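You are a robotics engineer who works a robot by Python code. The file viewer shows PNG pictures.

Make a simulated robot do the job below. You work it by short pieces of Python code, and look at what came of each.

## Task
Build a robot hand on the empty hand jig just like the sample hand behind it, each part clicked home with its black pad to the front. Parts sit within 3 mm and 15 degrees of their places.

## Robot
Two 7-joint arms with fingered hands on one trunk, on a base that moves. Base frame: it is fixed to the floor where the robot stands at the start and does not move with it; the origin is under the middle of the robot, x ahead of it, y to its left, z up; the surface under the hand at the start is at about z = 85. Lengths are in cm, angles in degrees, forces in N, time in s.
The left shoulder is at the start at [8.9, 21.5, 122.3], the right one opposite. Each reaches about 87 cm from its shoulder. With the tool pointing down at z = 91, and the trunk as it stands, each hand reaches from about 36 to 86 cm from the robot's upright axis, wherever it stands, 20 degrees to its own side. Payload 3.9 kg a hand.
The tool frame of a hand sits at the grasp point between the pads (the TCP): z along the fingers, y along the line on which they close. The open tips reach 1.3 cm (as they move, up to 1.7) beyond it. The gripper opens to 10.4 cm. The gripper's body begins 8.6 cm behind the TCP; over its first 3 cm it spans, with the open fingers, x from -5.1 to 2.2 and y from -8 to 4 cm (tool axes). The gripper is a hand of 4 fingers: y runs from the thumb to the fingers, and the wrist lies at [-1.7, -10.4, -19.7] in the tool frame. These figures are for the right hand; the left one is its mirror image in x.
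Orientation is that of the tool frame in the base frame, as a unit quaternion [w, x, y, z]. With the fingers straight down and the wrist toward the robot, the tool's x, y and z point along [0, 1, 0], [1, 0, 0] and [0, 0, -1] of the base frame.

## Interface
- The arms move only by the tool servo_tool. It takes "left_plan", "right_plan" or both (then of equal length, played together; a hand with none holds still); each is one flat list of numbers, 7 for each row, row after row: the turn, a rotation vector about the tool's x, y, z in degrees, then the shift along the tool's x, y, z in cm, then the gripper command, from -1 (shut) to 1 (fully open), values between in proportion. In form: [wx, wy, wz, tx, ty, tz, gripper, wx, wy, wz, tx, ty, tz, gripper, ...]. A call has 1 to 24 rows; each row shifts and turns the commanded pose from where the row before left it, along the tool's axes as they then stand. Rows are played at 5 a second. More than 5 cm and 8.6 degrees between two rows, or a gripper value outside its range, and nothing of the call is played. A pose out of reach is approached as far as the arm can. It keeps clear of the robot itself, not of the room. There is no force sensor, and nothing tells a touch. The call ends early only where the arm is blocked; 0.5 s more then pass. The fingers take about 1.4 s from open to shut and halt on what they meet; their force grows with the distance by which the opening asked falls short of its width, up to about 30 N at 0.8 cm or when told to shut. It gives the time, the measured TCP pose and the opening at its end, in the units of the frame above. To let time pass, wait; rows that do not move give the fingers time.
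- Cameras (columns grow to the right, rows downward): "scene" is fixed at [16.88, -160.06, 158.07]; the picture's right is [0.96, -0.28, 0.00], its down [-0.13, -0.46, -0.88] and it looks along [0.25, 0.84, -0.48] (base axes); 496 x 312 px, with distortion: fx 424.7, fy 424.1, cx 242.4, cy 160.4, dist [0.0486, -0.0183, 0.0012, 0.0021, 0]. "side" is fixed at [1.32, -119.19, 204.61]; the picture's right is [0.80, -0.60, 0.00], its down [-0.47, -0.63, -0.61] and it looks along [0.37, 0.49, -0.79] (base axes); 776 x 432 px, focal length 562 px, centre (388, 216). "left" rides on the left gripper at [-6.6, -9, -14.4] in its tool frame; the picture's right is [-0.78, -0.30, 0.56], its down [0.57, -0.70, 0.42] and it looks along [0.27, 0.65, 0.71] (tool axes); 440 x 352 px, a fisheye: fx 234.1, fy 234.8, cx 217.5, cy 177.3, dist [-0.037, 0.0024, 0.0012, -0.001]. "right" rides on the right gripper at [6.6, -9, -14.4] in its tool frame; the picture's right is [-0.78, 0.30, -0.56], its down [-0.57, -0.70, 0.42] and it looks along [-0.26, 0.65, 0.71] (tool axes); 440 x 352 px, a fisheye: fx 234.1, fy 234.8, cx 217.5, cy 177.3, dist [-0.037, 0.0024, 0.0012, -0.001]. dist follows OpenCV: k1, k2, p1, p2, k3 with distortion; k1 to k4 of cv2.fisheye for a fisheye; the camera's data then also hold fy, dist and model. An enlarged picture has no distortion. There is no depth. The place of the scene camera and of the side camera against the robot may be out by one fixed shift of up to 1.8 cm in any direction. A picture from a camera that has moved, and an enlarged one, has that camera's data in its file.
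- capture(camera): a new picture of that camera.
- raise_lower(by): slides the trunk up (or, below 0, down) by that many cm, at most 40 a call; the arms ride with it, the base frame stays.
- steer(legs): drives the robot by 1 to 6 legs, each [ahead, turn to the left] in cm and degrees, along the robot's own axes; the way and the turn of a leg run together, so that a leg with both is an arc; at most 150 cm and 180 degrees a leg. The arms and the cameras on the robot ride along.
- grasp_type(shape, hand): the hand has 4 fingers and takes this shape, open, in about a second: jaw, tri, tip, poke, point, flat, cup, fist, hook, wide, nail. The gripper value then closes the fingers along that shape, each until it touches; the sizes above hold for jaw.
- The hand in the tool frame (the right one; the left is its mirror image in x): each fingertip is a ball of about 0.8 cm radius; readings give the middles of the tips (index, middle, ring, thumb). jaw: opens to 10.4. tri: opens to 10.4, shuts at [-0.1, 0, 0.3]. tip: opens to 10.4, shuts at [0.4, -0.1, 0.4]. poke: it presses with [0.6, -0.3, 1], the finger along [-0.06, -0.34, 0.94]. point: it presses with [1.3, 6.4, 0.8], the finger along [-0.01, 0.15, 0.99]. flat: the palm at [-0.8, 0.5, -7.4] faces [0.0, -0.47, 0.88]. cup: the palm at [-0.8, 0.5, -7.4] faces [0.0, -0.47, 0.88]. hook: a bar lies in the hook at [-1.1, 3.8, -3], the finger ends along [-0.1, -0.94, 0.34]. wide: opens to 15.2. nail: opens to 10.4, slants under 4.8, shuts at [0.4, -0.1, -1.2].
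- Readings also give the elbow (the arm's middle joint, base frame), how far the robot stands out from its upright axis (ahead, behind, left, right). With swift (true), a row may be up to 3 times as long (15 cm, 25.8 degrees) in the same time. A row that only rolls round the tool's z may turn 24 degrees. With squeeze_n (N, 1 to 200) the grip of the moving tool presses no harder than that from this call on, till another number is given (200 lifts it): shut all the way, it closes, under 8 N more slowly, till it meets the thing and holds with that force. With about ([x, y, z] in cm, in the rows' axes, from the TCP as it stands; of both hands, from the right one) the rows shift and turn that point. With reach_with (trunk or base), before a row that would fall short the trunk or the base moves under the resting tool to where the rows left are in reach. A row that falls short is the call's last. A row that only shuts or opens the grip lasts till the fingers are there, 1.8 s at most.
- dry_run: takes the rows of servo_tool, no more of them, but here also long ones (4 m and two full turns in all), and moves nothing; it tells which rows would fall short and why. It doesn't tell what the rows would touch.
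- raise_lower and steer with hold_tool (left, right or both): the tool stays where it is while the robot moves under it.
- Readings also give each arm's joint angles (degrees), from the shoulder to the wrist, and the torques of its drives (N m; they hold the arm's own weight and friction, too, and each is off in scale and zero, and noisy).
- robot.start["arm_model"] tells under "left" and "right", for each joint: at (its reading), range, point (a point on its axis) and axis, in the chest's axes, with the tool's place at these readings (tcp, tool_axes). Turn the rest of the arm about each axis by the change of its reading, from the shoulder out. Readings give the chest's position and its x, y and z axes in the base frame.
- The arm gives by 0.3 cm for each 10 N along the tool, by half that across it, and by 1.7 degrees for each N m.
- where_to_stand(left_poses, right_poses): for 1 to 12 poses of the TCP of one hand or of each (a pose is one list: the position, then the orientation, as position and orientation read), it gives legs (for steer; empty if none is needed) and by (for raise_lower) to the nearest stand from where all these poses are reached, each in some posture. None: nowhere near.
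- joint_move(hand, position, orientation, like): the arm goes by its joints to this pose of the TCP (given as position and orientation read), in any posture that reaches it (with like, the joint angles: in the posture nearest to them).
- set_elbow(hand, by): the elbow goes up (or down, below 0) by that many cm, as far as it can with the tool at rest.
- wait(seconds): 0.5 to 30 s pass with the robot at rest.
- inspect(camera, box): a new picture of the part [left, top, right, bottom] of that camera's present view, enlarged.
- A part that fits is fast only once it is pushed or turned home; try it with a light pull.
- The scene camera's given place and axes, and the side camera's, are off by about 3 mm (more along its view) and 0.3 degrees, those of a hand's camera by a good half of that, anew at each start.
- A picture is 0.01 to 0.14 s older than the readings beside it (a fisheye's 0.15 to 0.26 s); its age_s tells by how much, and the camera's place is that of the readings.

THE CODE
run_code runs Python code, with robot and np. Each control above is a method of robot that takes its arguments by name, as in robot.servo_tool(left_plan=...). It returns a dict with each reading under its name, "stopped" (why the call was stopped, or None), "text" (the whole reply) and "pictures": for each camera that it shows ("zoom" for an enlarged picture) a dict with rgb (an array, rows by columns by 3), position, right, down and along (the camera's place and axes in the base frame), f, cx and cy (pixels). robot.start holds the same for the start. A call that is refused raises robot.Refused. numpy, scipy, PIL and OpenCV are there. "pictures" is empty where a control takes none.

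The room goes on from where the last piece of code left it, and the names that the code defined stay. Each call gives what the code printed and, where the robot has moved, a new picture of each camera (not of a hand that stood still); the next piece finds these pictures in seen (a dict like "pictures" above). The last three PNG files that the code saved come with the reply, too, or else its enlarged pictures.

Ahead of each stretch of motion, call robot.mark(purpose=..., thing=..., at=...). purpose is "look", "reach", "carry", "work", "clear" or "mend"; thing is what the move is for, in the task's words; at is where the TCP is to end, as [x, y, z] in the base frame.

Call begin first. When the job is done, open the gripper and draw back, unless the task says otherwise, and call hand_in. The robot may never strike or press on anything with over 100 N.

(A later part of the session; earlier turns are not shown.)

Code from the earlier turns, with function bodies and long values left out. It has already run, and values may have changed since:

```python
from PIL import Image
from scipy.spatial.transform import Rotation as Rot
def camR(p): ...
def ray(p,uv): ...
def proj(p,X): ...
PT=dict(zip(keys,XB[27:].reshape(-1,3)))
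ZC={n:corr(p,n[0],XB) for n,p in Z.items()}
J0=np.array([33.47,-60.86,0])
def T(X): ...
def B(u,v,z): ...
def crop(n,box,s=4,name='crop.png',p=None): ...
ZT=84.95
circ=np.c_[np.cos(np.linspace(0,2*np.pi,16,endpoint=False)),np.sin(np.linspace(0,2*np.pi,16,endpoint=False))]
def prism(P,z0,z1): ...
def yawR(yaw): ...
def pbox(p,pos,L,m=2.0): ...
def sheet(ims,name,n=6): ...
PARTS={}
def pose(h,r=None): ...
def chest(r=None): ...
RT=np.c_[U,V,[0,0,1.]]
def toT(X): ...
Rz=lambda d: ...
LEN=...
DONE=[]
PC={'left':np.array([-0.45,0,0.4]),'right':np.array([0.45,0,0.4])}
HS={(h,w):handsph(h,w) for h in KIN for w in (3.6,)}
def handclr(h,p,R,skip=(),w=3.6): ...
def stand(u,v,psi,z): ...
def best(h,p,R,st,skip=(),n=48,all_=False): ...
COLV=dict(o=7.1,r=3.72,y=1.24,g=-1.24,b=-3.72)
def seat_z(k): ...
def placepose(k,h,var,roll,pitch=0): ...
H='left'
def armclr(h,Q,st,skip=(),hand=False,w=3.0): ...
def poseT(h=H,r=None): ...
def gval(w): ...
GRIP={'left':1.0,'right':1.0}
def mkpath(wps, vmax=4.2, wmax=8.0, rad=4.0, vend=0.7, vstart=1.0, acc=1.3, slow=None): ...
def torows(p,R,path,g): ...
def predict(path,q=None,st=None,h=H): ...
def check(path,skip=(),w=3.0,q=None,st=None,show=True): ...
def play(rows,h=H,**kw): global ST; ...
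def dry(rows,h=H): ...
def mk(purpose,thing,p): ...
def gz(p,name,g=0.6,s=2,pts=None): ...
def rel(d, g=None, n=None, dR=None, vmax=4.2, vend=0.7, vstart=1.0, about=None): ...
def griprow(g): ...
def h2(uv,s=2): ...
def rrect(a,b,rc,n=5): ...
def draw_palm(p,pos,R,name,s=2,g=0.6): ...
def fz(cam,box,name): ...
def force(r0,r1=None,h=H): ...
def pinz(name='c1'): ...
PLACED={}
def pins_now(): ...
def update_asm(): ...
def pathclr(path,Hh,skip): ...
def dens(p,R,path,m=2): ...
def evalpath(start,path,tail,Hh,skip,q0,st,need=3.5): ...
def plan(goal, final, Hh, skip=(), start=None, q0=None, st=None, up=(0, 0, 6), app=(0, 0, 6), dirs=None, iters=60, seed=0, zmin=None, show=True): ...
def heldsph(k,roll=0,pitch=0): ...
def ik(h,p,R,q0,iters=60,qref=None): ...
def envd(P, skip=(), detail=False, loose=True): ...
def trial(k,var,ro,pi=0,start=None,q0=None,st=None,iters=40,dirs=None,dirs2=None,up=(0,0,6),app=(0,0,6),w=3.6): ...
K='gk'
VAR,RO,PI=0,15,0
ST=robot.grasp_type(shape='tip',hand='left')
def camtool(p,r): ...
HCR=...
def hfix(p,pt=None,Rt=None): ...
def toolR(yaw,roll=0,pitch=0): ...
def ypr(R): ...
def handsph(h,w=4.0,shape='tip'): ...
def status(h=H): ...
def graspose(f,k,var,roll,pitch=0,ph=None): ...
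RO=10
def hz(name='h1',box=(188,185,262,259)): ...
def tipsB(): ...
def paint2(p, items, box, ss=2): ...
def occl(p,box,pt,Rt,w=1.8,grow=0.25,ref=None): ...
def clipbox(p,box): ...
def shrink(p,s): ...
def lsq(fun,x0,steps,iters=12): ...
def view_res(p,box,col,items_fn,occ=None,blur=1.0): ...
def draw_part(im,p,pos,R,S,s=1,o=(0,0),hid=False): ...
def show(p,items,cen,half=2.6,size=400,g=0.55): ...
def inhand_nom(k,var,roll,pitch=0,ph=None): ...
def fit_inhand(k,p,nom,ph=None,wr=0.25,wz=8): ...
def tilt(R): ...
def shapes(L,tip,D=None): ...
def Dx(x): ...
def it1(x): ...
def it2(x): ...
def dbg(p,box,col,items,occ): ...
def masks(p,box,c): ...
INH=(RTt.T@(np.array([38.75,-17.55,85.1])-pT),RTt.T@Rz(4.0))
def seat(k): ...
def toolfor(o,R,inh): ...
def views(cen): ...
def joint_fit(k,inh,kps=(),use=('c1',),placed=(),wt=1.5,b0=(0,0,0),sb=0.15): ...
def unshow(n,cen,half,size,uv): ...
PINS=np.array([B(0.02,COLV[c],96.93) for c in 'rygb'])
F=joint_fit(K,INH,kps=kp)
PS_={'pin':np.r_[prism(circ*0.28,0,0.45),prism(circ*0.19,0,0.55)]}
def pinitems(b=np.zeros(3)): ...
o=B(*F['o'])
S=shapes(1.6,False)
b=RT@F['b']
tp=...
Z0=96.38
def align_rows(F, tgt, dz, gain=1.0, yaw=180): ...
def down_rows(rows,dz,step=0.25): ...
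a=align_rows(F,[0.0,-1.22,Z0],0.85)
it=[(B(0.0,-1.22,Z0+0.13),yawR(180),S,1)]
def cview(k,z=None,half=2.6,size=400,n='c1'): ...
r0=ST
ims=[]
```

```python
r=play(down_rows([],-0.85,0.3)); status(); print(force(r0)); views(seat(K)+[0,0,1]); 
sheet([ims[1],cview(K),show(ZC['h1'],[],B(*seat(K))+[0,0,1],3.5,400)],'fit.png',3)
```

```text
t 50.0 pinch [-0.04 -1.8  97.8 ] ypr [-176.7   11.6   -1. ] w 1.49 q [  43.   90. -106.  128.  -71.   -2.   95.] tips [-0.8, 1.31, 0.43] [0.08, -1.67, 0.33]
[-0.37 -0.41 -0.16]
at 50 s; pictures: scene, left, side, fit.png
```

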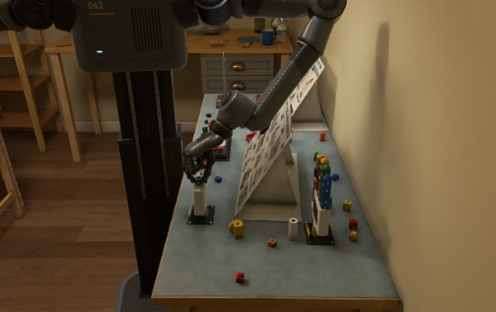

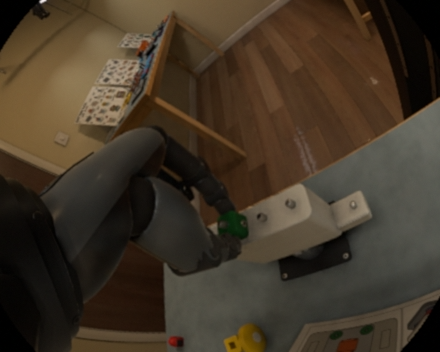

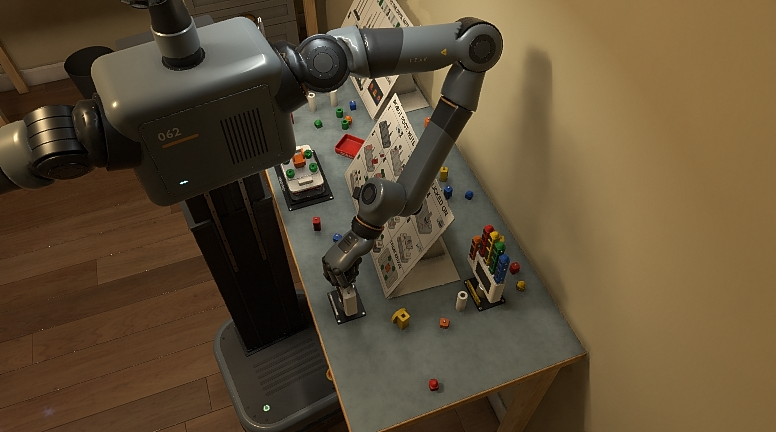

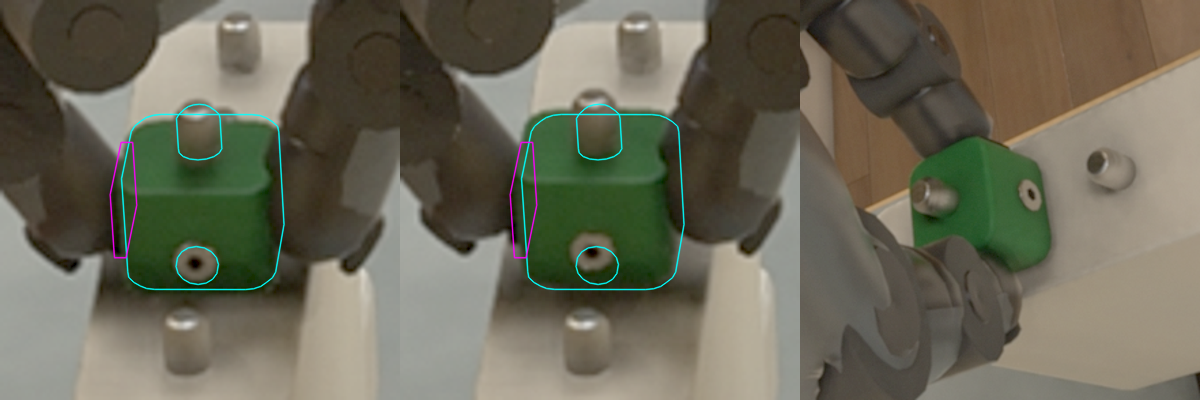

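```python
ims=[]
for dz in(1.0,0.35):
    r=play(down_rows([],dz,0.25),squeeze_n=30); status(); print(force(r0)); views(seat(K)+[0,0,1]); ims.append(cview(K))
ims.append(show(ZC['h1'],[],B(*seat(K))+[0,0,1],3.5,400))
sheet(ims,'fit.png',3)
```

```text
t 51.0 pinch [-0.1  -1.54 97.36] ypr [-176.7   11.6   -1.2] w 1.37 q [  40.   89. -103.  128.  -71.   -1.   95.] tips [-0.8, 1.31, 0.43] [0.12, -1.56, 0.22]
[ -2.87  -1.86 -12.24]
t 51.9 pinch [-0.21 -1.52 97.21] ypr [-176.6   11.6   -1.2] w 1.36 q [  39.   89. -103.  127.  -71.   -1.   95.] tips [-0.8, 1.24, 0.29] [0.51, -1.57, 0.15]
[ -4.68  -4.43 -17.77]
at 52 s; pictures: scene, left, side, fit.png
```

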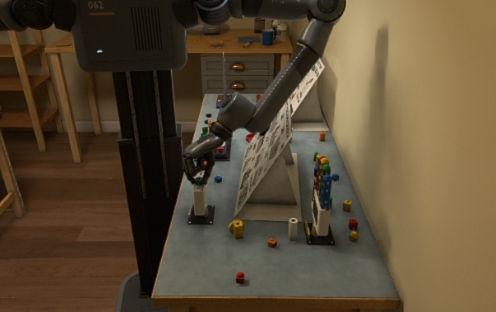

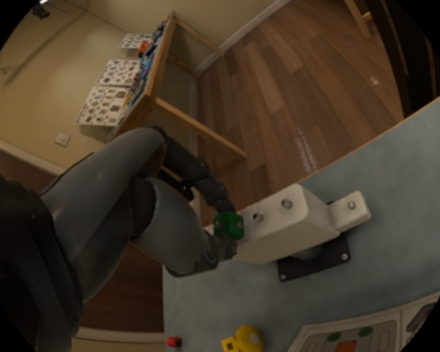

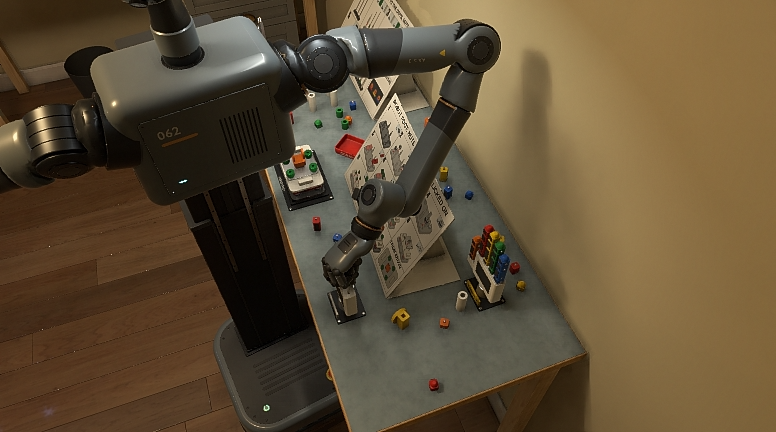

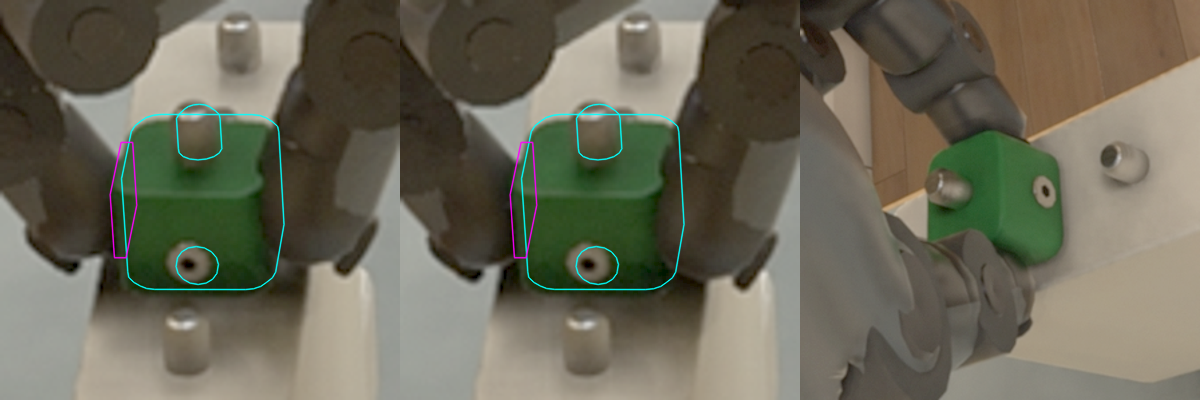

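```python
r=play(down_rows([],-1.05,0.3)); status(); print(force(r0)); views(seat(K)+[0,0,1]); 
sheet([ims[1],cview(K),show(ZC['h1'],[],B(*seat(K))+[0,0,1],3.5,400)],'fit.png',3)
```

```text
t 53.0 pinch [-0.18 -1.42 97.58] ypr [-176.7   11.2   -1.1] w 1.32 q [  42.   89. -106.  128.  -70.   -2.   95.] tips [-0.8, 1.24, 0.29] [0.67, -1.51, 0.09]
[ 0.3  -5.07  1.14]
at 53 s; pictures: scene, left, side, fit.png
```

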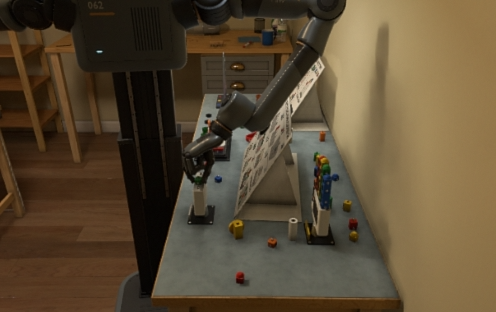

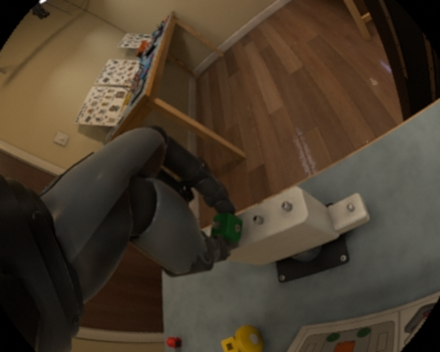

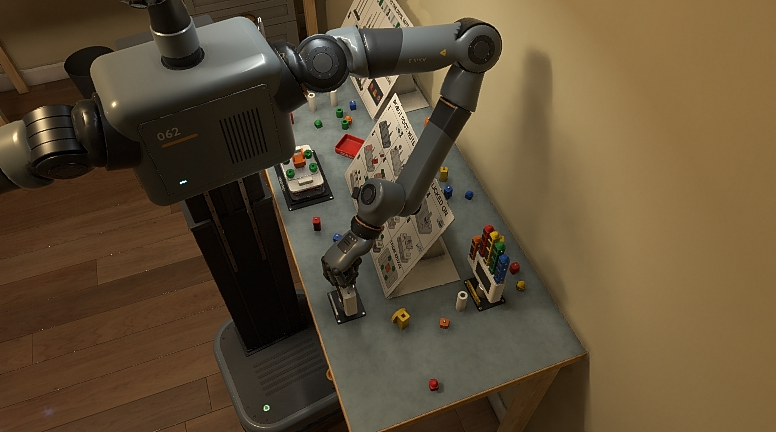

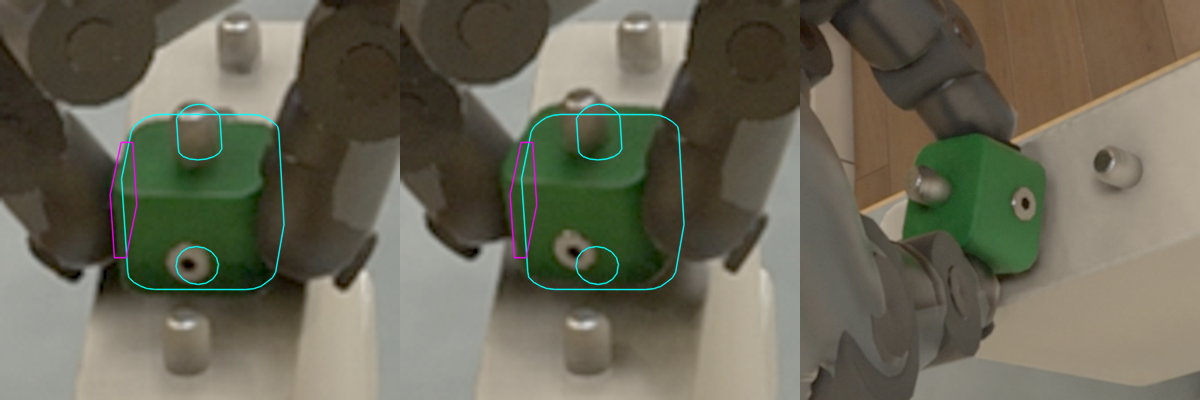

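```python
mk('mend','green knuckle segment',poseT()[0])
r=play(np.r_[down_rows([],0.15,0.3),griprow(gval(3.1))],squeeze_n=12); status(); print(force(r0)); views(seat(K)+[0,0,1]); 
sheet([ims[0],cview(K),show(ZC['h1'],[],B(*seat(K))+[0,0,1],3.5,400)],'fit.png',3)
gz(ZC['h1'],'h1.png',g=0.5)
```

```text
t 54.7 pinch [-0.2  -1.7  97.34] ypr [-176.7   11.5   -1.2] w 3.39 q [  42.   89. -105.  128.  -70.   -2.   94.] tips [-0.91, 2.18, 0.43] [0.04, -2.48, 0.25]
[-0.88 -0.31 -1.34]
at 55 s; pictures: scene, left, side, fit.png, h1.png
```

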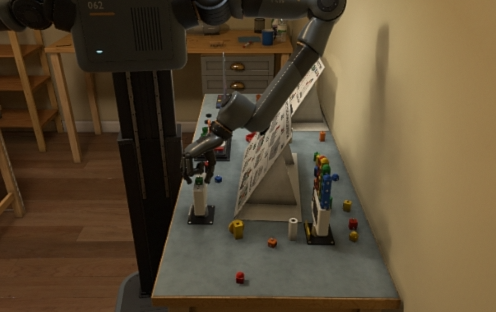

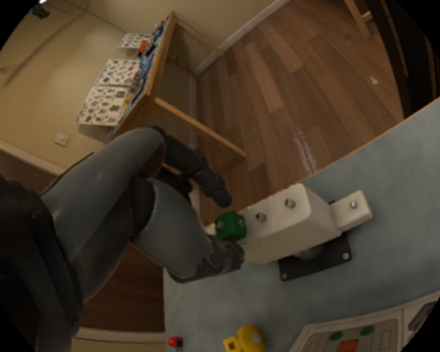

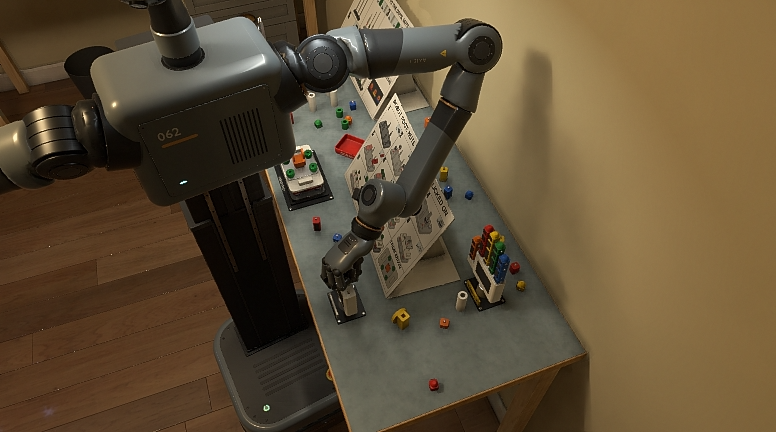

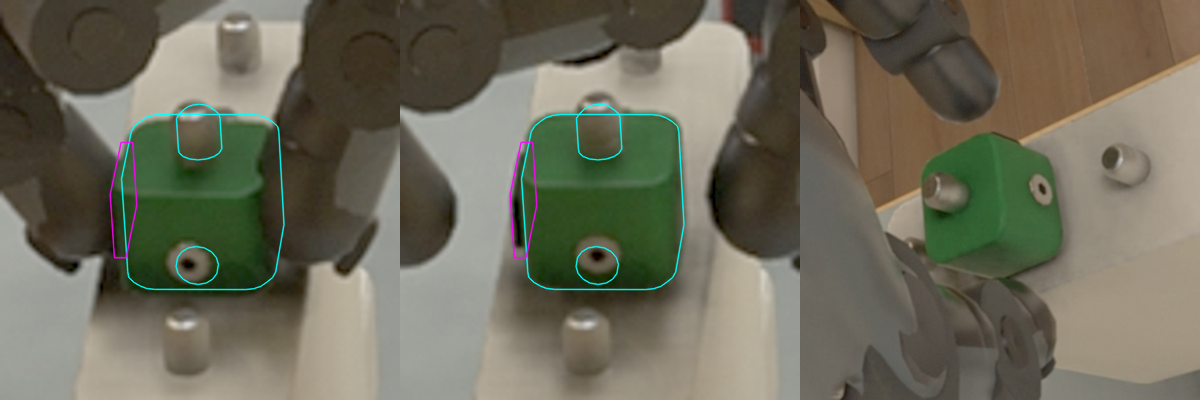

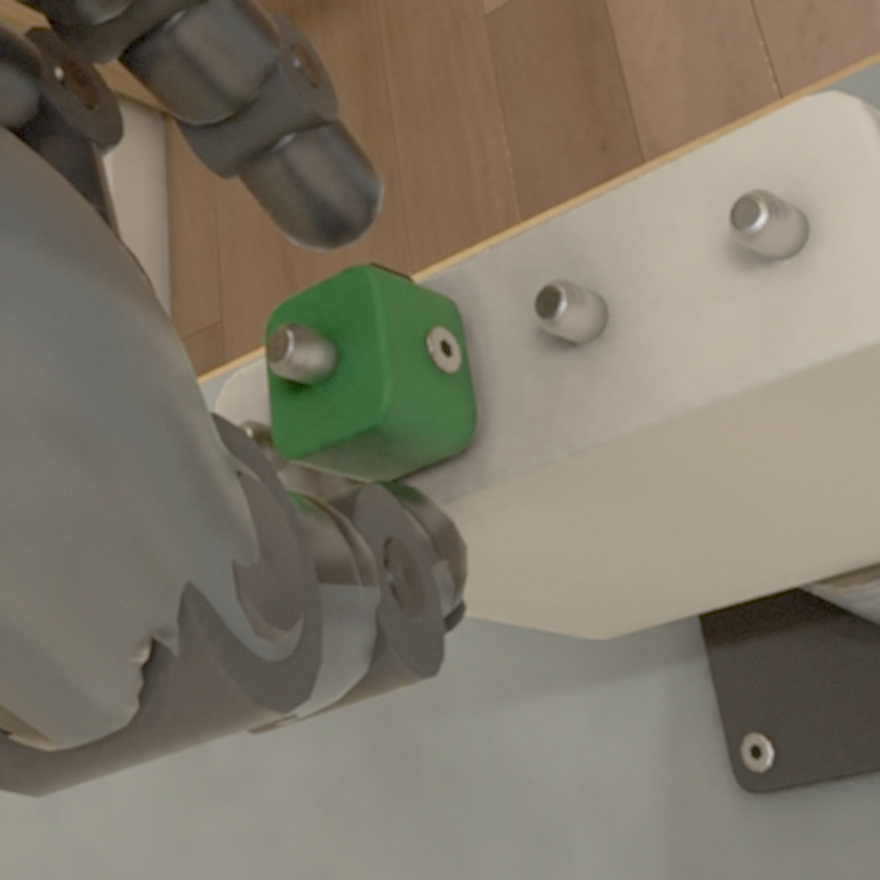

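```python
pT,RTt=poseT(); inh=(RTt.T@(np.array([0,-1.24,96.5])+F['b']-pT),RTt.T@Rz(180))
kp=[('h1',PINS[0],h2((746,212))),('h1',PINS[1],h2((547,301))),('h1',PT['jig_br'],h2((757,752))),('h1',('p',(0,0,2.15)),h2((278,347))),('h1',('p',(0,-1.0,0.44)),h2((446,349)))]
_occl=occl
F2=joint_fit(K,inh,kps=kp,b0=F['b'])
# direct check: heights along the pin line in the hand picture
hp=ZC['h1']; b=RT@F2['b']
def z_on_line(p,uv,u,v,b=np.zeros(3)):
    o,d=ray(p,uv); o=toT(o-b); d=d@RT; t=((np.array([u,v])-o[:2])@d[:2])/(d[:2]@d[:2]); return o+d*t
print(z_on_line(hp,h2((278,347)),0.02,-1.24,b),z_on_line(hp,h2((547,301)),0.02,1.24,b),z_on_line(hp,h2((746,212)),0.02,3.72,b))
fz('scene',[160,160,243,212],'c2'); crop('c2',(170,60,290,190),6,'k.png'); im=Image.open('k.png'); Image.fromarray((255*(np.asarray(im)/255.)**0.55).astype(np.uint8)).save('k.png')
```

```text
part [ 0.06 -1.2  96.41] yaw,tilt u,v [179.5  -0.4  -3.4] bias [-0.   -0.21  0.27] cost 568 kp res [[0.2, 0.9], [0.6, -0.0], [-0.9, 0.2], [-0.2, -0.0], [0.8, 0.2]]
[ 0.07 -1.27 98.61] [ 0.02  1.24 96.95] [ 0.01  3.73 96.95]
at 55 s; pictures: fit.png, k.png
```

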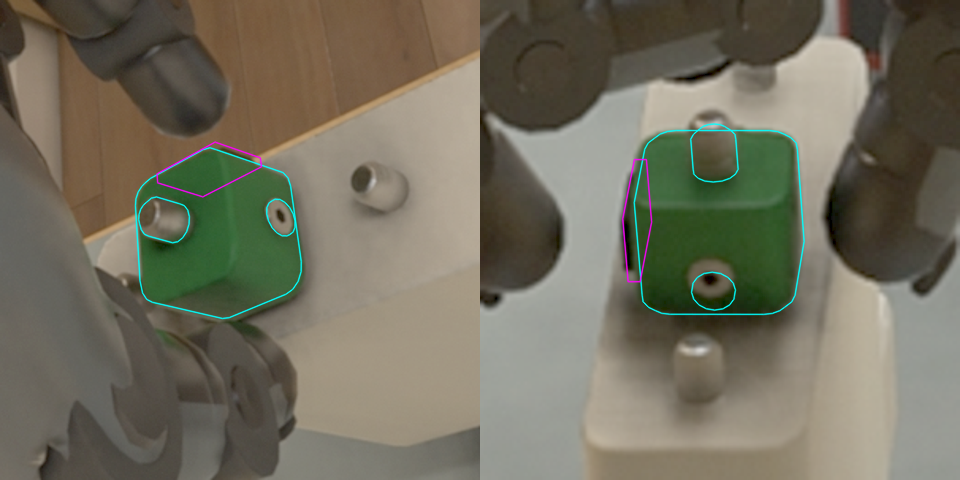

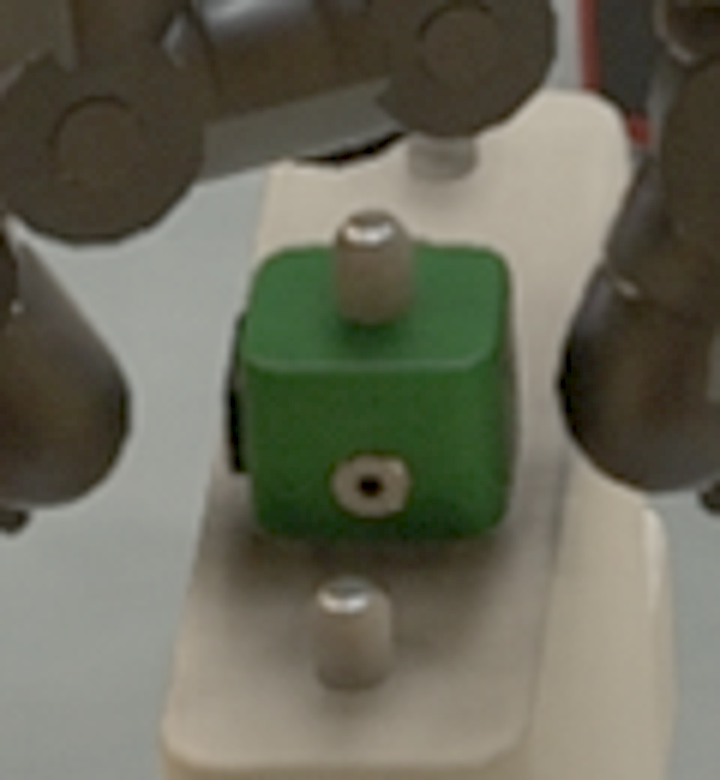

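```python
p,R=poseT(); want=np.array([0.02-0.07,-1.24,96.48+1.1])+F2['b']; d=want-(p+R@PC[H]); print(d)
mk('work','green knuckle segment',p+d-[0,0,0.1])
r=play(np.r_[rel(d,dR=Rz(-3),about=PC[H],vmax=0.6,vstart=0.5,vend=0.4),griprow(-1)],squeeze_n=12); status(); r0=ST
views(seat(K)+[0,0,1]); ims=[cview(K)]
r=play(down_rows([],0.6,0.2)); status(); print(force(r0)); views(seat(K)+[0,0,1]); ims.append(cview(K))
r=play(np.r_[down_rows([],-0.35,0.35),griprow(gval(3.1))]); status(); views(seat(K)+[0,0,1]); ims.append(cview(K))
sheet(ims,'fit.png',3)
```

```text
[0.15 0.26 0.51]
t 57.1 pinch [-0.05 -1.44 98.11] ypr [-179.4   11.6   -1.1] w 1.83 q [ 35.  91. -97. 129. -69.   3.  90.] tips [-0.81, 1.43, 0.45] [0.03, -1.59, 0.2]
t 58.0 pinch [-0.06 -1.37 97.79] ypr [-179.4   11.5   -1.2] w 1.8 q [ 34.  90. -96. 128. -69.   3.  89.] tips [-0.91, 1.39, 0.45] [0.11, -1.79, 0.17]
[-0.02 -1.07 -6.7 ]
t 59.7 pinch [ 0.01 -1.45 97.68] ypr [-179.6   11.6   -0.9] w 3.23 q [ 34.  90. -96. 128. -69.   3.  90.] tips [-0.91, 2.18, 0.36] [0.02, -2.32, 0.21]
at 60 s; pictures: scene, side, fit.png
```

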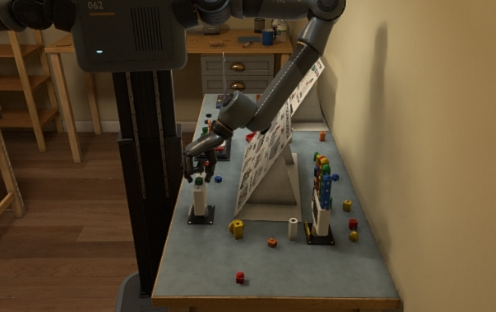

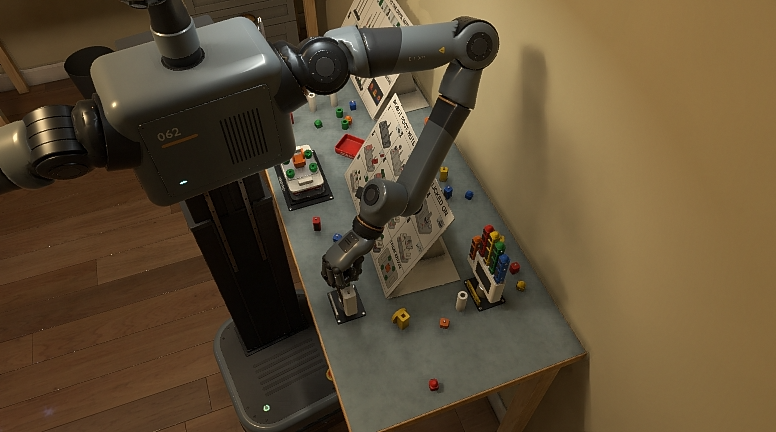

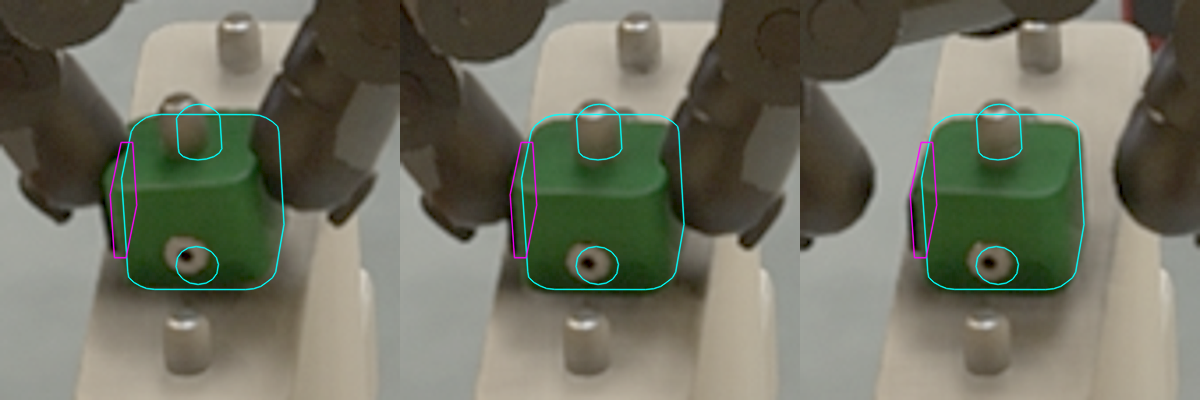

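```python
PLACED['gk']=dict(o=np.array([0.02,-1.24,Z0]),R=Rz(175)); DONE.append('gk'); update_asm()
LOG=[]; _poseT=poseT
def camTCP():
    p=robot.capture(camera='left')['pictures']['left']; Rt=camR(p).T@HCR; Rt=Rot.from_matrix(Rt).as_matrix(); return toT(p['position']-Rt@np.array([-6.6,-9,-14.4])),RT.T@Rt
def blend(a,b,g): return a[0]+g*(b[0]-a[0]),Rot.from_rotvec(g*Rot.from_matrix(b[1]@a[1].T).as_rotvec()).as_matrix()@a[1]
def meas(): return blend(_poseT(H,ST),camTCP(),0.5)
EST=meas(); CMD=EST
def poseT(h=H,r=None): return (EST[0].copy(),EST[1].copy()) if (h==H and r is None) else _poseT(h,r)
def integ(P,rows):
    p,R=P
    for r_ in rows: p=p+R@r_[3:6]; R=R@Rot.from_rotvec(np.radians(r_[:3])).as_matrix()
    return p,R
def play(rows,h=H,contact=False,**kw):
    global ST,EST,CMD
    rows=np.atleast_2d(rows); k=int(np.ceil(len(rows)/24))
    for ch in np.array_split(rows,k):
        r=robot.servo_tool(**{h+'_plan':[float(x) for x in ch.ravel()]},**kw); ST=r; GRIP[h]=float(ch[-1,6])
        EST=integ(EST,ch); CMD=integ(CMD,ch); m=meas(); LOG.append((CMD[0],_poseT(H,ST)[0],camTCP()[0],contact))
        if r['stopped']: print('STOPPED',r['stopped'],r['text'][-300:]); EST=m; CMD=m; break
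        if not contact:
            err=np.linalg.norm(m[0]-EST[0])
            if err>0.6: print('pose error',m[0]-EST[0])
            EST=blend(EST,m,0.9 if err>0.6 else 0.6 if np.linalg.norm(ch[:,3:6],axis=1).sum()>10 else 0.35)
    return r
def poseB(): p,R=poseT(); return RT@p+J0,RT@R
_pose=pose
def pose(h,r=None): return poseB() if (h==H and r is None) else _pose(h,r)
def pickpose(k,h,var,roll,pitch=0): return graspose(PARTS[k],k,var,roll,pitch)
def pinch_h(k): return 1.05 if LEN[k]<2 else LEN[k]-0.8
def scan(k,var,rolls=range(-35,36,5),pitches=(0,),w=3.0,skip=()):
    for pi in pitches:
        print(k,'v%d yaw %.0f p%d:'%(var,(PARTS[k]['yaw']+90*var+180)%360-180,pi),' '.join('%d:%.1f%s'%((ro,)+handclr(H,*pickpose(k,H,var,ro,pi),skip=(k,'table')+tuple(skip),w=w)) for ro in rolls))
scan('ok',2,range(-35,1,5))
for ro in(-15,-20,-25):
    fin=pickpose('ok',H,2,ro); path,Q=plan((fin[0]+[0,0,3.5],fin[1]),fin,HS[(H,3.6)],('ok','table'),iters=60)
```

```text
ok v2 yaw 150 p0: -35:2.4yp -30:2.3yp -25:2.3yp -20:2.1sblue -15:0.8sblue -10:-0.2sblue -5:-1.0sblue 0:-1.7sfing
turn -31 cost 67.5 rows 14 ik True hand 0.8 sblue (short 0.0) arm 0.0 sblue (end 0.0) self 13.5 jm 14 dq 15 qend [ 47.  54. -97.  51. -48.  70.  54.]
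turn -31 cost 44.4 rows 13 ik True hand 0.9 col_g (short 0.0) arm 1.3 sblue (end 1.3) self 13.5 jm 14 dq 12 qend [ 49.  50. -99.  46. -48.  73.  57.]
turn -31 cost 21.2 rows 17 ik True hand 0.7 col_g (short 0.2) arm 3.0 sblue (end 3.0) self 12.3 jm 12 dq 21 qend [  56.   45. -120.   42.  -32.   73.   56.]
at 60 s; pictures: none, as the robot has not moved
```

```python
gone={'rk':[],'yk':[],'bk':[],'ol':[],'rl':['bk'],'bl':[],'yl':['bl'],'gl':[],'gm':['yl','bl'],'ym':['gl'],'rm':['gl','ok'],'bm':['rk'],'ot':['bm'],'gt':['ot','bm'],'rt':['ok'],'yt':['rm','ym','gl'],'bt':['bl','yl','gm','gl','ym']}
stB=stand(-22.5,47.7,-81.8,140.7)
for k in gone:
    s=''
    for var in range(4):
        pm=4 if LEN[k]<2 else 8
        o=[(handclr(H,*pickpose(k,H,var,ro,pi),skip=[k,'table']+gone[k],w=3.0),ro,pi) for ro in range(-35,36,5) for pi in(-pm,0,pm)]
        b=max(o,key=lambda x:min(x[0][0],2.0)-0.015*abs(x[1])-0.05*abs(x[2]))
        a=best(H,*pickpose(k,H,var,b[1],b[2]),stB,n=32) if b[0][0]>0 else None
        s+=' | v%d y%4d r%3d p%2d %4.1f %-6s %4s'%(var,(PARTS[k]['yaw']+90*var+180)%360-180,b[1],b[2],b[0][0],b[0][1],'%.1f'%min(a[2],9) if a else '-')
    print(k,s)
print(best(H,*placepose('ok',H,2,-25),stB),handclr(H,*placepose('ok',H,2,-25),skip=('pin_o','tblock')))
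```

```text
rk  | v0 y-157 r  5 p 0 -0.8 w4        - | v1 y -67 r  5 p 0  2.0 board2  3.9 | v2 y  22 r-30 p 0  0.2 w4      1.2 | v3 y 112 r  5 p 0 -0.6 w4        -
yk  | v0 y -13 r 35 p 4  0.8 posts   2.9 | v1 y  76 r  0 p 0  2.5 posts   4.0 | v2 y 166 r  0 p 0  1.2 pbase   5.3 | v3 y-103 r -5 p 0  1.9 posts   5.4
bk  | v0 y 140 r-25 p 0  2.0 rl      5.2 | v1 y-129 r  0 p 0  4.0 rl      5.9 | v2 y -39 r 10 p 0  2.0 rl      6.8 | v3 y  50 r 20 p 0  2.0 rl      4.3
ol  | v0 y  89 r-25 p 0  2.9 wall    3.7 | v1 y 179 r  0 p 8 -6.4 wall      - | v2 y -90 r 35 p 8  0.2 board2  2.4 | v3 y   0 r  0 p-8  0.9 wall    5.0
rl  | v0 y-105 r  0 p 0  3.1 foot    4.4 | v1 y -15 r  0 p 0  3.4 foot    6.8 | v2 y  74 r  0 p 0  3.0 foot    6.5 | v3 y 164 r  0 p 0  6.1 foot    6.4
bl  | v0 y-157 r 15 p 8  1.9 yl      1.8 | v1 y -67 r -5 p 0  1.9 yl      3.5 | v2 y  22 r 25 p 0  2.3 bt      2.0 | v3 y 112 r-15 p 0  2.2 brace1  2.3
yl  | v0 y -27 r-15 p 8  2.1 gm      2.4 | v1 y  62 r  0 p 0  0.7 gm      2.9 | v2 y 152 r-25 p 8  2.3 gm      1.7 | v3 y-117 r  0 p 0  0.9 wall    0.9
gl  | v0 y 131 r  0 p 8 -1.1 wall      - | v1 y-138 r 35 p 0  1.3 sthumb  4.4 | v2 y -48 r -5 p 0  1.2 ym      2.1 | v3 y  41 r 35 p 8  0.7 sfing     -
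gm  | v0 y -11 r-25 p 0  2.3 board1  1.9 | v1 y  78 r  0 p 0  2.0 wall    2.0 | v2 y 168 r-35 p 8 -0.0 wall      - | v3 y-101 r  0 p 0  3.7 wall    3.6
ym  | v0 y 151 r-35 p 8 -0.3 wall      - | v1 y-118 r 20 p 0  2.2 wall    2.1 | v2 y -28 r  0 p 0  0.7 wall    4.1 | v3 y  61 r  0 p 0 -0.4 sfing     -
rm  | v0 y   0 r-20 p 8  0.1 wall   -0.1 | v1 y  89 r-15 p 0 -0.2 sblue     - | v2 y 179 r  0 p 8 -6.3 wall      - | v3 y -90 r  5 p 0 -0.0 yt        -
bm  | v0 y  79 r 30 p 0  1.3 board2  2.5 | v1 y 169 r-10 p 0  0.5 board2  0.3 | v2 y-100 r  5 p 0  1.7 board2  6.8 | v3 y -10 r  0 p 0  0.5 board2  6.8
ot  | v0 y-129 r  0 p 0 -1.5 gB        - | v1 y -39 r  5 p 0  0.7 gA      6.8 | v2 y  50 r  0 p 0 -1.5 gB        - | v3 y 140 r -5 p 0  0.5 gA      4.2
gt  | v0 y-167 r  0 p 0  2.9 gA      6.8 | v1 y -77 r  0 p 0  2.4 w1      6.8 | v2 y  12 r 10 p 0  2.0 w1      6.8 | v3 y 102 r  5 p-4  2.0 rp      6.6
rt  | v0 y  81 r  0 p 0  7.8 sample    - | v1 y 171 r  0 p 0  7.8 sample    - | v2 y -98 r  0 p 0  7.8 sample    - | v3 y  -8 r  0 p 0  7.8 sample    -
yt  | v0 y 138 r-35 p 0  0.0 sjig      - | v1 y-131 r 25 p 0  1.6 wall      - | v2 y -41 r-25 p 0 -0.8 sfing     - | v3 y  48 r 10 p 0  1.8 sblue     -
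bt  | v0 y  40 r -5 p 0  2.0 wall    4.1 | v1 y 130 r-35 p 4  1.2 wall      - | v2 y-139 r 35 p 4  1.9 wall    1.7 | v3 y -49 r 15 p 0  1.1 wall    2.6
(np.float64(4.4), array([-14.51,   0.25, -34.75,  96.4 , -46.35, -86.65, 135.5 ]), np.float64(6.8), 'board1', np.float64(5.2416107455050405)) (np.float64(1.541413054566066), 'palm')
at 60 s; pictures: none, as the robot has not moved
```

```python
NAME=dict(o='orange thumb',r='red',y='yellow',g='green',b='blue'); KIND=dict(k='knuckle segment',l='long segment',m='middle segment',t='tip segment')
def nm(k): return NAME[k[0]]+' '+KIND[k[1]]
def go_hover(k,var,ro,pi=0,w=3.4,hov=3.2,run=True,iters=60,skip=(),**kw):
    global K,VAR,RO,PI,PATH
    K,VAR,RO,PI=k,var,ro,pi; fin=pickpose(k,H,var,ro,pi); g=(fin[0]+(np.array([0,0,hov]) if np.isscalar(hov) else np.array(hov)),fin[1])
    PATH,Q=plan(g,fin,HS[(H,3.6 if w>3.2 else 3.0)],(k,'table')+tuple(skip),iters=iters,**kw)
    if run: run_hover(w)
    return Q
def run_hover(w=3.4):
    mk('reach',nm(K),pickpose(K,H,VAR,RO,PI)[0]); rows=torows(*poseT(),PATH,gval(w)); rows[:2,6]=GRIP[H]; play(rows); status(); look_pick()
def look_pick(L=None):
    global FP
    f0=PARTS[K]; cen=B(f0['u'],f0['v'],ZT+LEN[K]/2); full=hfix(robot.capture(camera='left')['pictures']['left']); uv=proj(full,cen)[0]
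    hz('h1',(int(uv[0]-45),int(uv[1]-45),int(uv[0]+45),int(uv[1]+45))); p=shrink(ZC['h1'],1.5); pt,Rt=pose(H); S=shapes(LEN[K],K[1]=='t')
    it=lambda x:[(B(x[0],x[1],ZT),yawR(x[2]),S,1)]
    box=clipbox(p,pbox(p,B(f0['u'],f0['v'],ZT),LEN[K],2.0)); f=view_res(p,box,K[0],it,occl(p,box,pt,Rt,w=3.4,grow=0.1,ref=cen))
    x=np.array([f0['u'],f0['v'],f0['yaw']])
    for bl in(5,2.5,1): x,c=lsq(lambda x:f(x,bl),x,[.04,.04,1.5])
    FP=dict(u=x[0],v=x[1],yaw=x[2]); print('seen at',x,'map',np.array([f0['u'],f0['v'],f0['yaw']]),'cost %.0f'%c)
    Image.fromarray(show(ZC['h1'],it(x),cen,4.5,520)).save('fit.png')
Q=go_hover('ok',2,-25,iters=100)
print([(l[1]-l[0],l[2]-l[0]) for l in LOG])
```

```text
turn -31 cost 20.1 rows 17 ik True hand 0.7 col_g (short 0.2) arm 3.1 sblue (end 3.1) self 12.3 jm 12 dq 20 qend [  57.   45. -121.   43.  -31.   73.   55.]
t 63.6 pinch [ 19.67 -13.16  89.25] ypr [149.5 -25.1  -0.1] w 3.58 q [  54.   52. -105.   50.  -47.   76.   62.] tips [-0.92, 2.42, 0.43] [0.14, -2.53, 0.25]
seen at [ 19.77 -13.55 -29.86] map [ 19.67 -13.16 -30.41] cost 366
[(array([-0.1 ,  0.12,  0.09]), array([-0.11, -0.02,  0.07]))]
at 64 s; pictures: scene, left, side, fit.png
```

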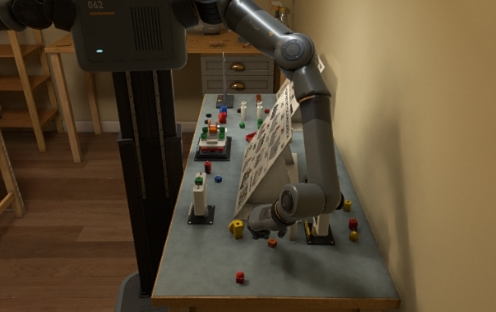

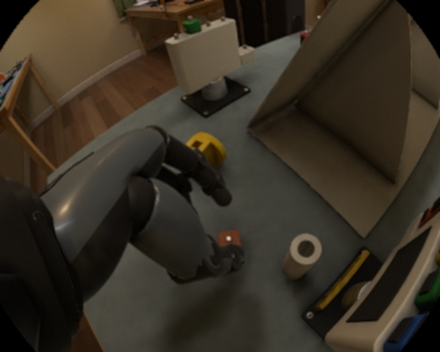

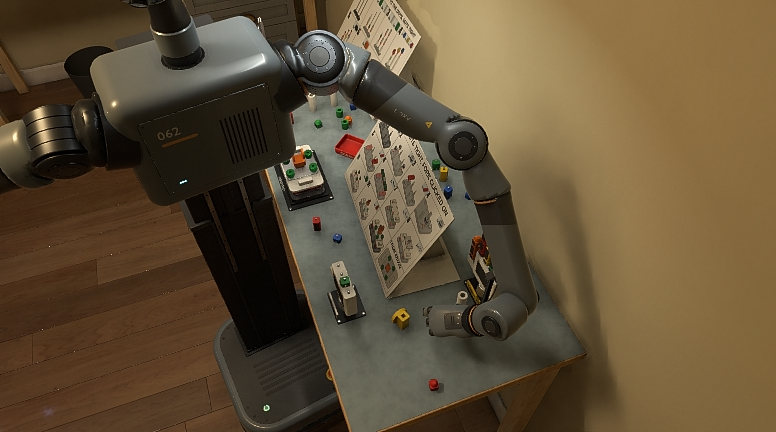

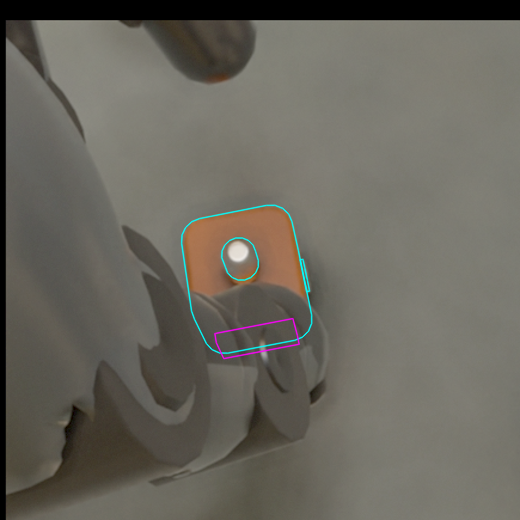

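```python
BIAS=np.array([0.1,-0.27,0.24])
def meas(): p,R=blend(_poseT(H,ST),camTCP(),0.5); return p-BIAS,R
EST=(EST[0]-BIAS,EST[1]); CMD=(CMD[0]-BIAS,CMD[1])
def cur_stand(r=None):
    cp,cR=chest(r); return toT(cp)-BIAS,RT.T@cR
look_pick()
def go_grasp(sq=12,w=3.1,ph=None,dyaw=0,via=None):
    global INH,PH
    PH=ph or pinch_h(K); f=dict(FP); f['yaw']+=dyaw; g=graspose(f,K,VAR,RO,PI,PH); p,R=poseT()
    path=mkpath([(p,R),(g[0]+(0.45*(p-g[0])*[0,0,1] if via is None else via),g[1]),g],vmax=1.6,wmax=6,rad=1); check(path,(K,'table'),3.0)
    mk('reach',nm(K),g[0]); play(torows(p,R,path,gval(w))); play(griprow(-1),squeeze_n=sq,contact=True); status()
    p,R=poseT(); INH=(R.T@(np.array([FP['u'],FP['v'],ZT])-p),R.T@Rz(FP['yaw'])); look_held()
def look_held():
    global INH
    hz('h1',(183,180,273,270)); (o,R),c,it=fit_inhand(K,ZC['h1'],INH,PH,wr=0.6,wz=20); p,Rt=poseT()
    print('in hand: shift',Rt@(o-INH[0]),'yaw,tilt',tilt(Rt@R),'was',tilt(Rt@INH[1]),'cost %.0f'%c); globals()['INH2']=(o,R)
    Image.fromarray(show(ZC['h1'],it,it[0][0]+it[0][1]@[0,0,LEN[K]/2],3.2,520)).save('fit.png')
go_grasp()
```

```text
seen at [ 19.76 -13.32 -30.17] map [ 19.67 -13.16 -30.41] cost 365
rows 3 ik True arm 2.3 sblue self 24.9 hand 2.5 yp @2 jm 37 q [  51.   45. -105.   39.  -45.   78.   58.]
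t 66.2 pinch [ 19.82 -13.38  86.  ] ypr [149.8 -24.9   0. ] w 1.97 q [  51.   45. -105.   39.  -46.   78.   58.] tips [-0.8, 1.48, 0.26] [0.18, -1.6, 0.21]
in hand: shift [-0.03 -0.05  0.02] yaw,tilt [-35.2   0.2   2.5] was [-30.2   0.   -0. ] cost 671
at 66 s; pictures: scene, left, side, fit.png
```

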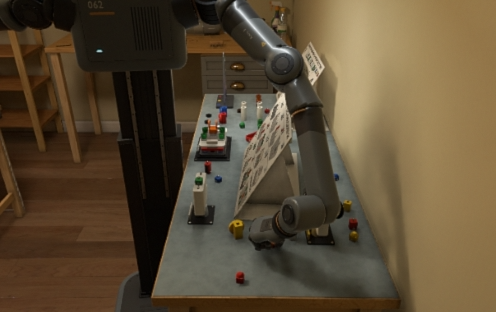

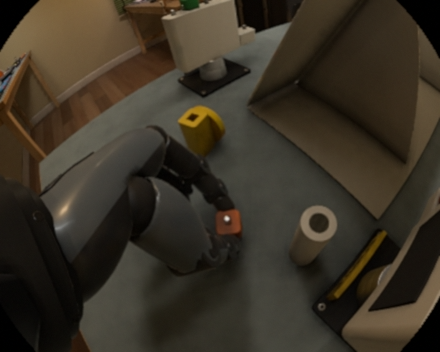

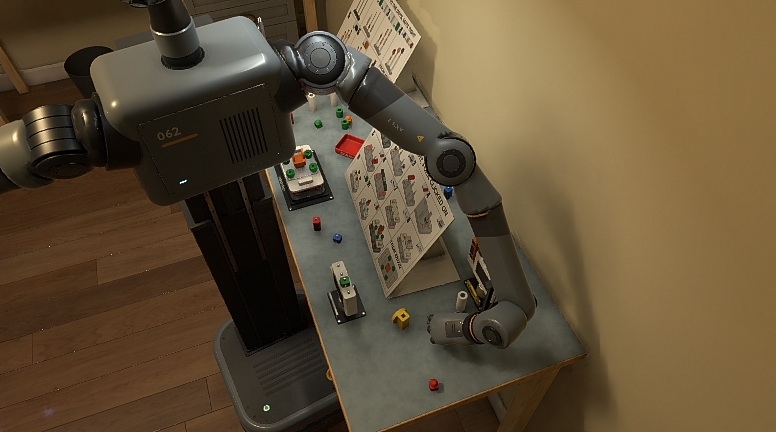

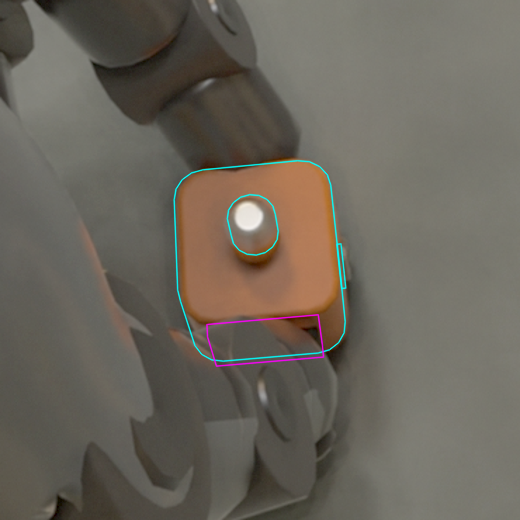

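```python
INH=INH2
def seat(k): return np.array([0.02,COLV[k[0]],seat_z(k)])
print('thumb pin vs p1',T(PT['pt'])-T(PT['p1']))
c,Rc=cur_stand(); dB=-26*Rc[:,0]*[1,1,0]
hvB=toolfor(np.array([0.02,7.1,102.0]),Rz(180),INH); hvA=(hvB[0]-dB,hvB[1])
Hh=heldsph(K,RO,PI)
path,Q=plan(hvA,hvA,Hh,(K,'table'),app=(0,0,1),dirs=[-145],iters=100)
for t in (0.25,0.5,0.75,1):
    st=(c+dB*t,Rc); e,n_,s=armclr(H,Q[-1:],st); print(t,e,n_,pathclr([(hvA[0]+dB*t,hvA[1])],Hh,(K,)))
hv=toolfor(seat(K)+[0,0,1.3],Rz(180),INH)
check(mkpath([hvB,hv]),(K,),2.2,q=Q[-1],st=(c+dB,Rc));
```

```text
thumb pin vs p1 [-0.04  3.37 -5.79]
turn -145 cost 14.7 rows 22 ik True hand 2.6 yp (short 0.0) arm 2.9 sblue (end 6.8) self 17.2 jm 24 dq 6 qend [  99.   36. -123.  110. -109.   80.   26.]
0.25 [6.8] ['board1'] (array([7.5]), ['col_g'])
0.5 [6.8] ['board1'] (array([5.13]), ['col_g'])
0.75 [6.8] ['board1'] (array([3.71]), ['pin_g'])
1 [6.8] ['board1'] (array([5.74]), ['pin_r'])
rows 6 ik True arm 6.8 board1 self 17.2 hand 1.2 palm @3 jm 21 q [  86.   25. -126.   95. -116.   76.   29.]
at 66 s; pictures: none, as the robot has not moved
```

```python
mk('carry',nm(K),hv[0]-[0,0,1.3])
play(torows(*poseT(),path,-1))
def drive(legs):
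    global ST,EST,CMD
    ST=robot.steer(legs=legs); EST=CMD=meas(); c,Rc=cur_stand(); print(ST['stopped'],[l for l in ST['text'].split('\n') if 'cut' in l],'stand',c,np.degrees(np.arctan2(Rc[1,0],Rc[0,0])))
drive([[-26,0]])
p,R=poseT(); print(p-hvB[0])
path=mkpath([(p,R),(hv[0]+[0,0,4],hv[1]),hv]); check(path,(K,),2.2); play(torows(p,R,path,-1)); status()
def look_place(extra=()):
    views(seat(K)+[0,0,1]); pt,Rt=pose(H); it=[(pt+Rt@INH[0],Rt@INH[1],shapes(LEN[K],K[1]=='t'),1)]
    gz(ZC['h1'],'h1.png',pts=np.r_[PINS,[B(0.04,7.1,Z0-5.79+0.55)],[PT[j] for j in('jig_fl','jig_bl','jig_br','jig_fr')]],g=0.5)
    sheet([show(ZC[n],it,B(*seat(K))+[0,0,1.2],5,500) for n in('c1','s1')],'fit.png',2)
look_place()
```

```text
None [] stand [-22.64  47.99 140.54] -81.69702847459307
[ 0.08  0.07 -0.  ]
rows 6 ik True arm 6.8 board1 self 17.0 hand 1.2 palm @4 jm 21 q [  86.   25. -126.   95. -116.   75.   29.]
t 75.3 pinch [-0.05  7.07 92.82] ypr [  5.  -27.1  -1. ] w 1.79 q [  86.   26. -126.   96. -116.   76.   29.] tips [-0.78, 1.45, 0.43] [-0.07, -1.69, 0.24]
at 75 s; pictures: scene, right, left, side, h1.png, fit.png
```

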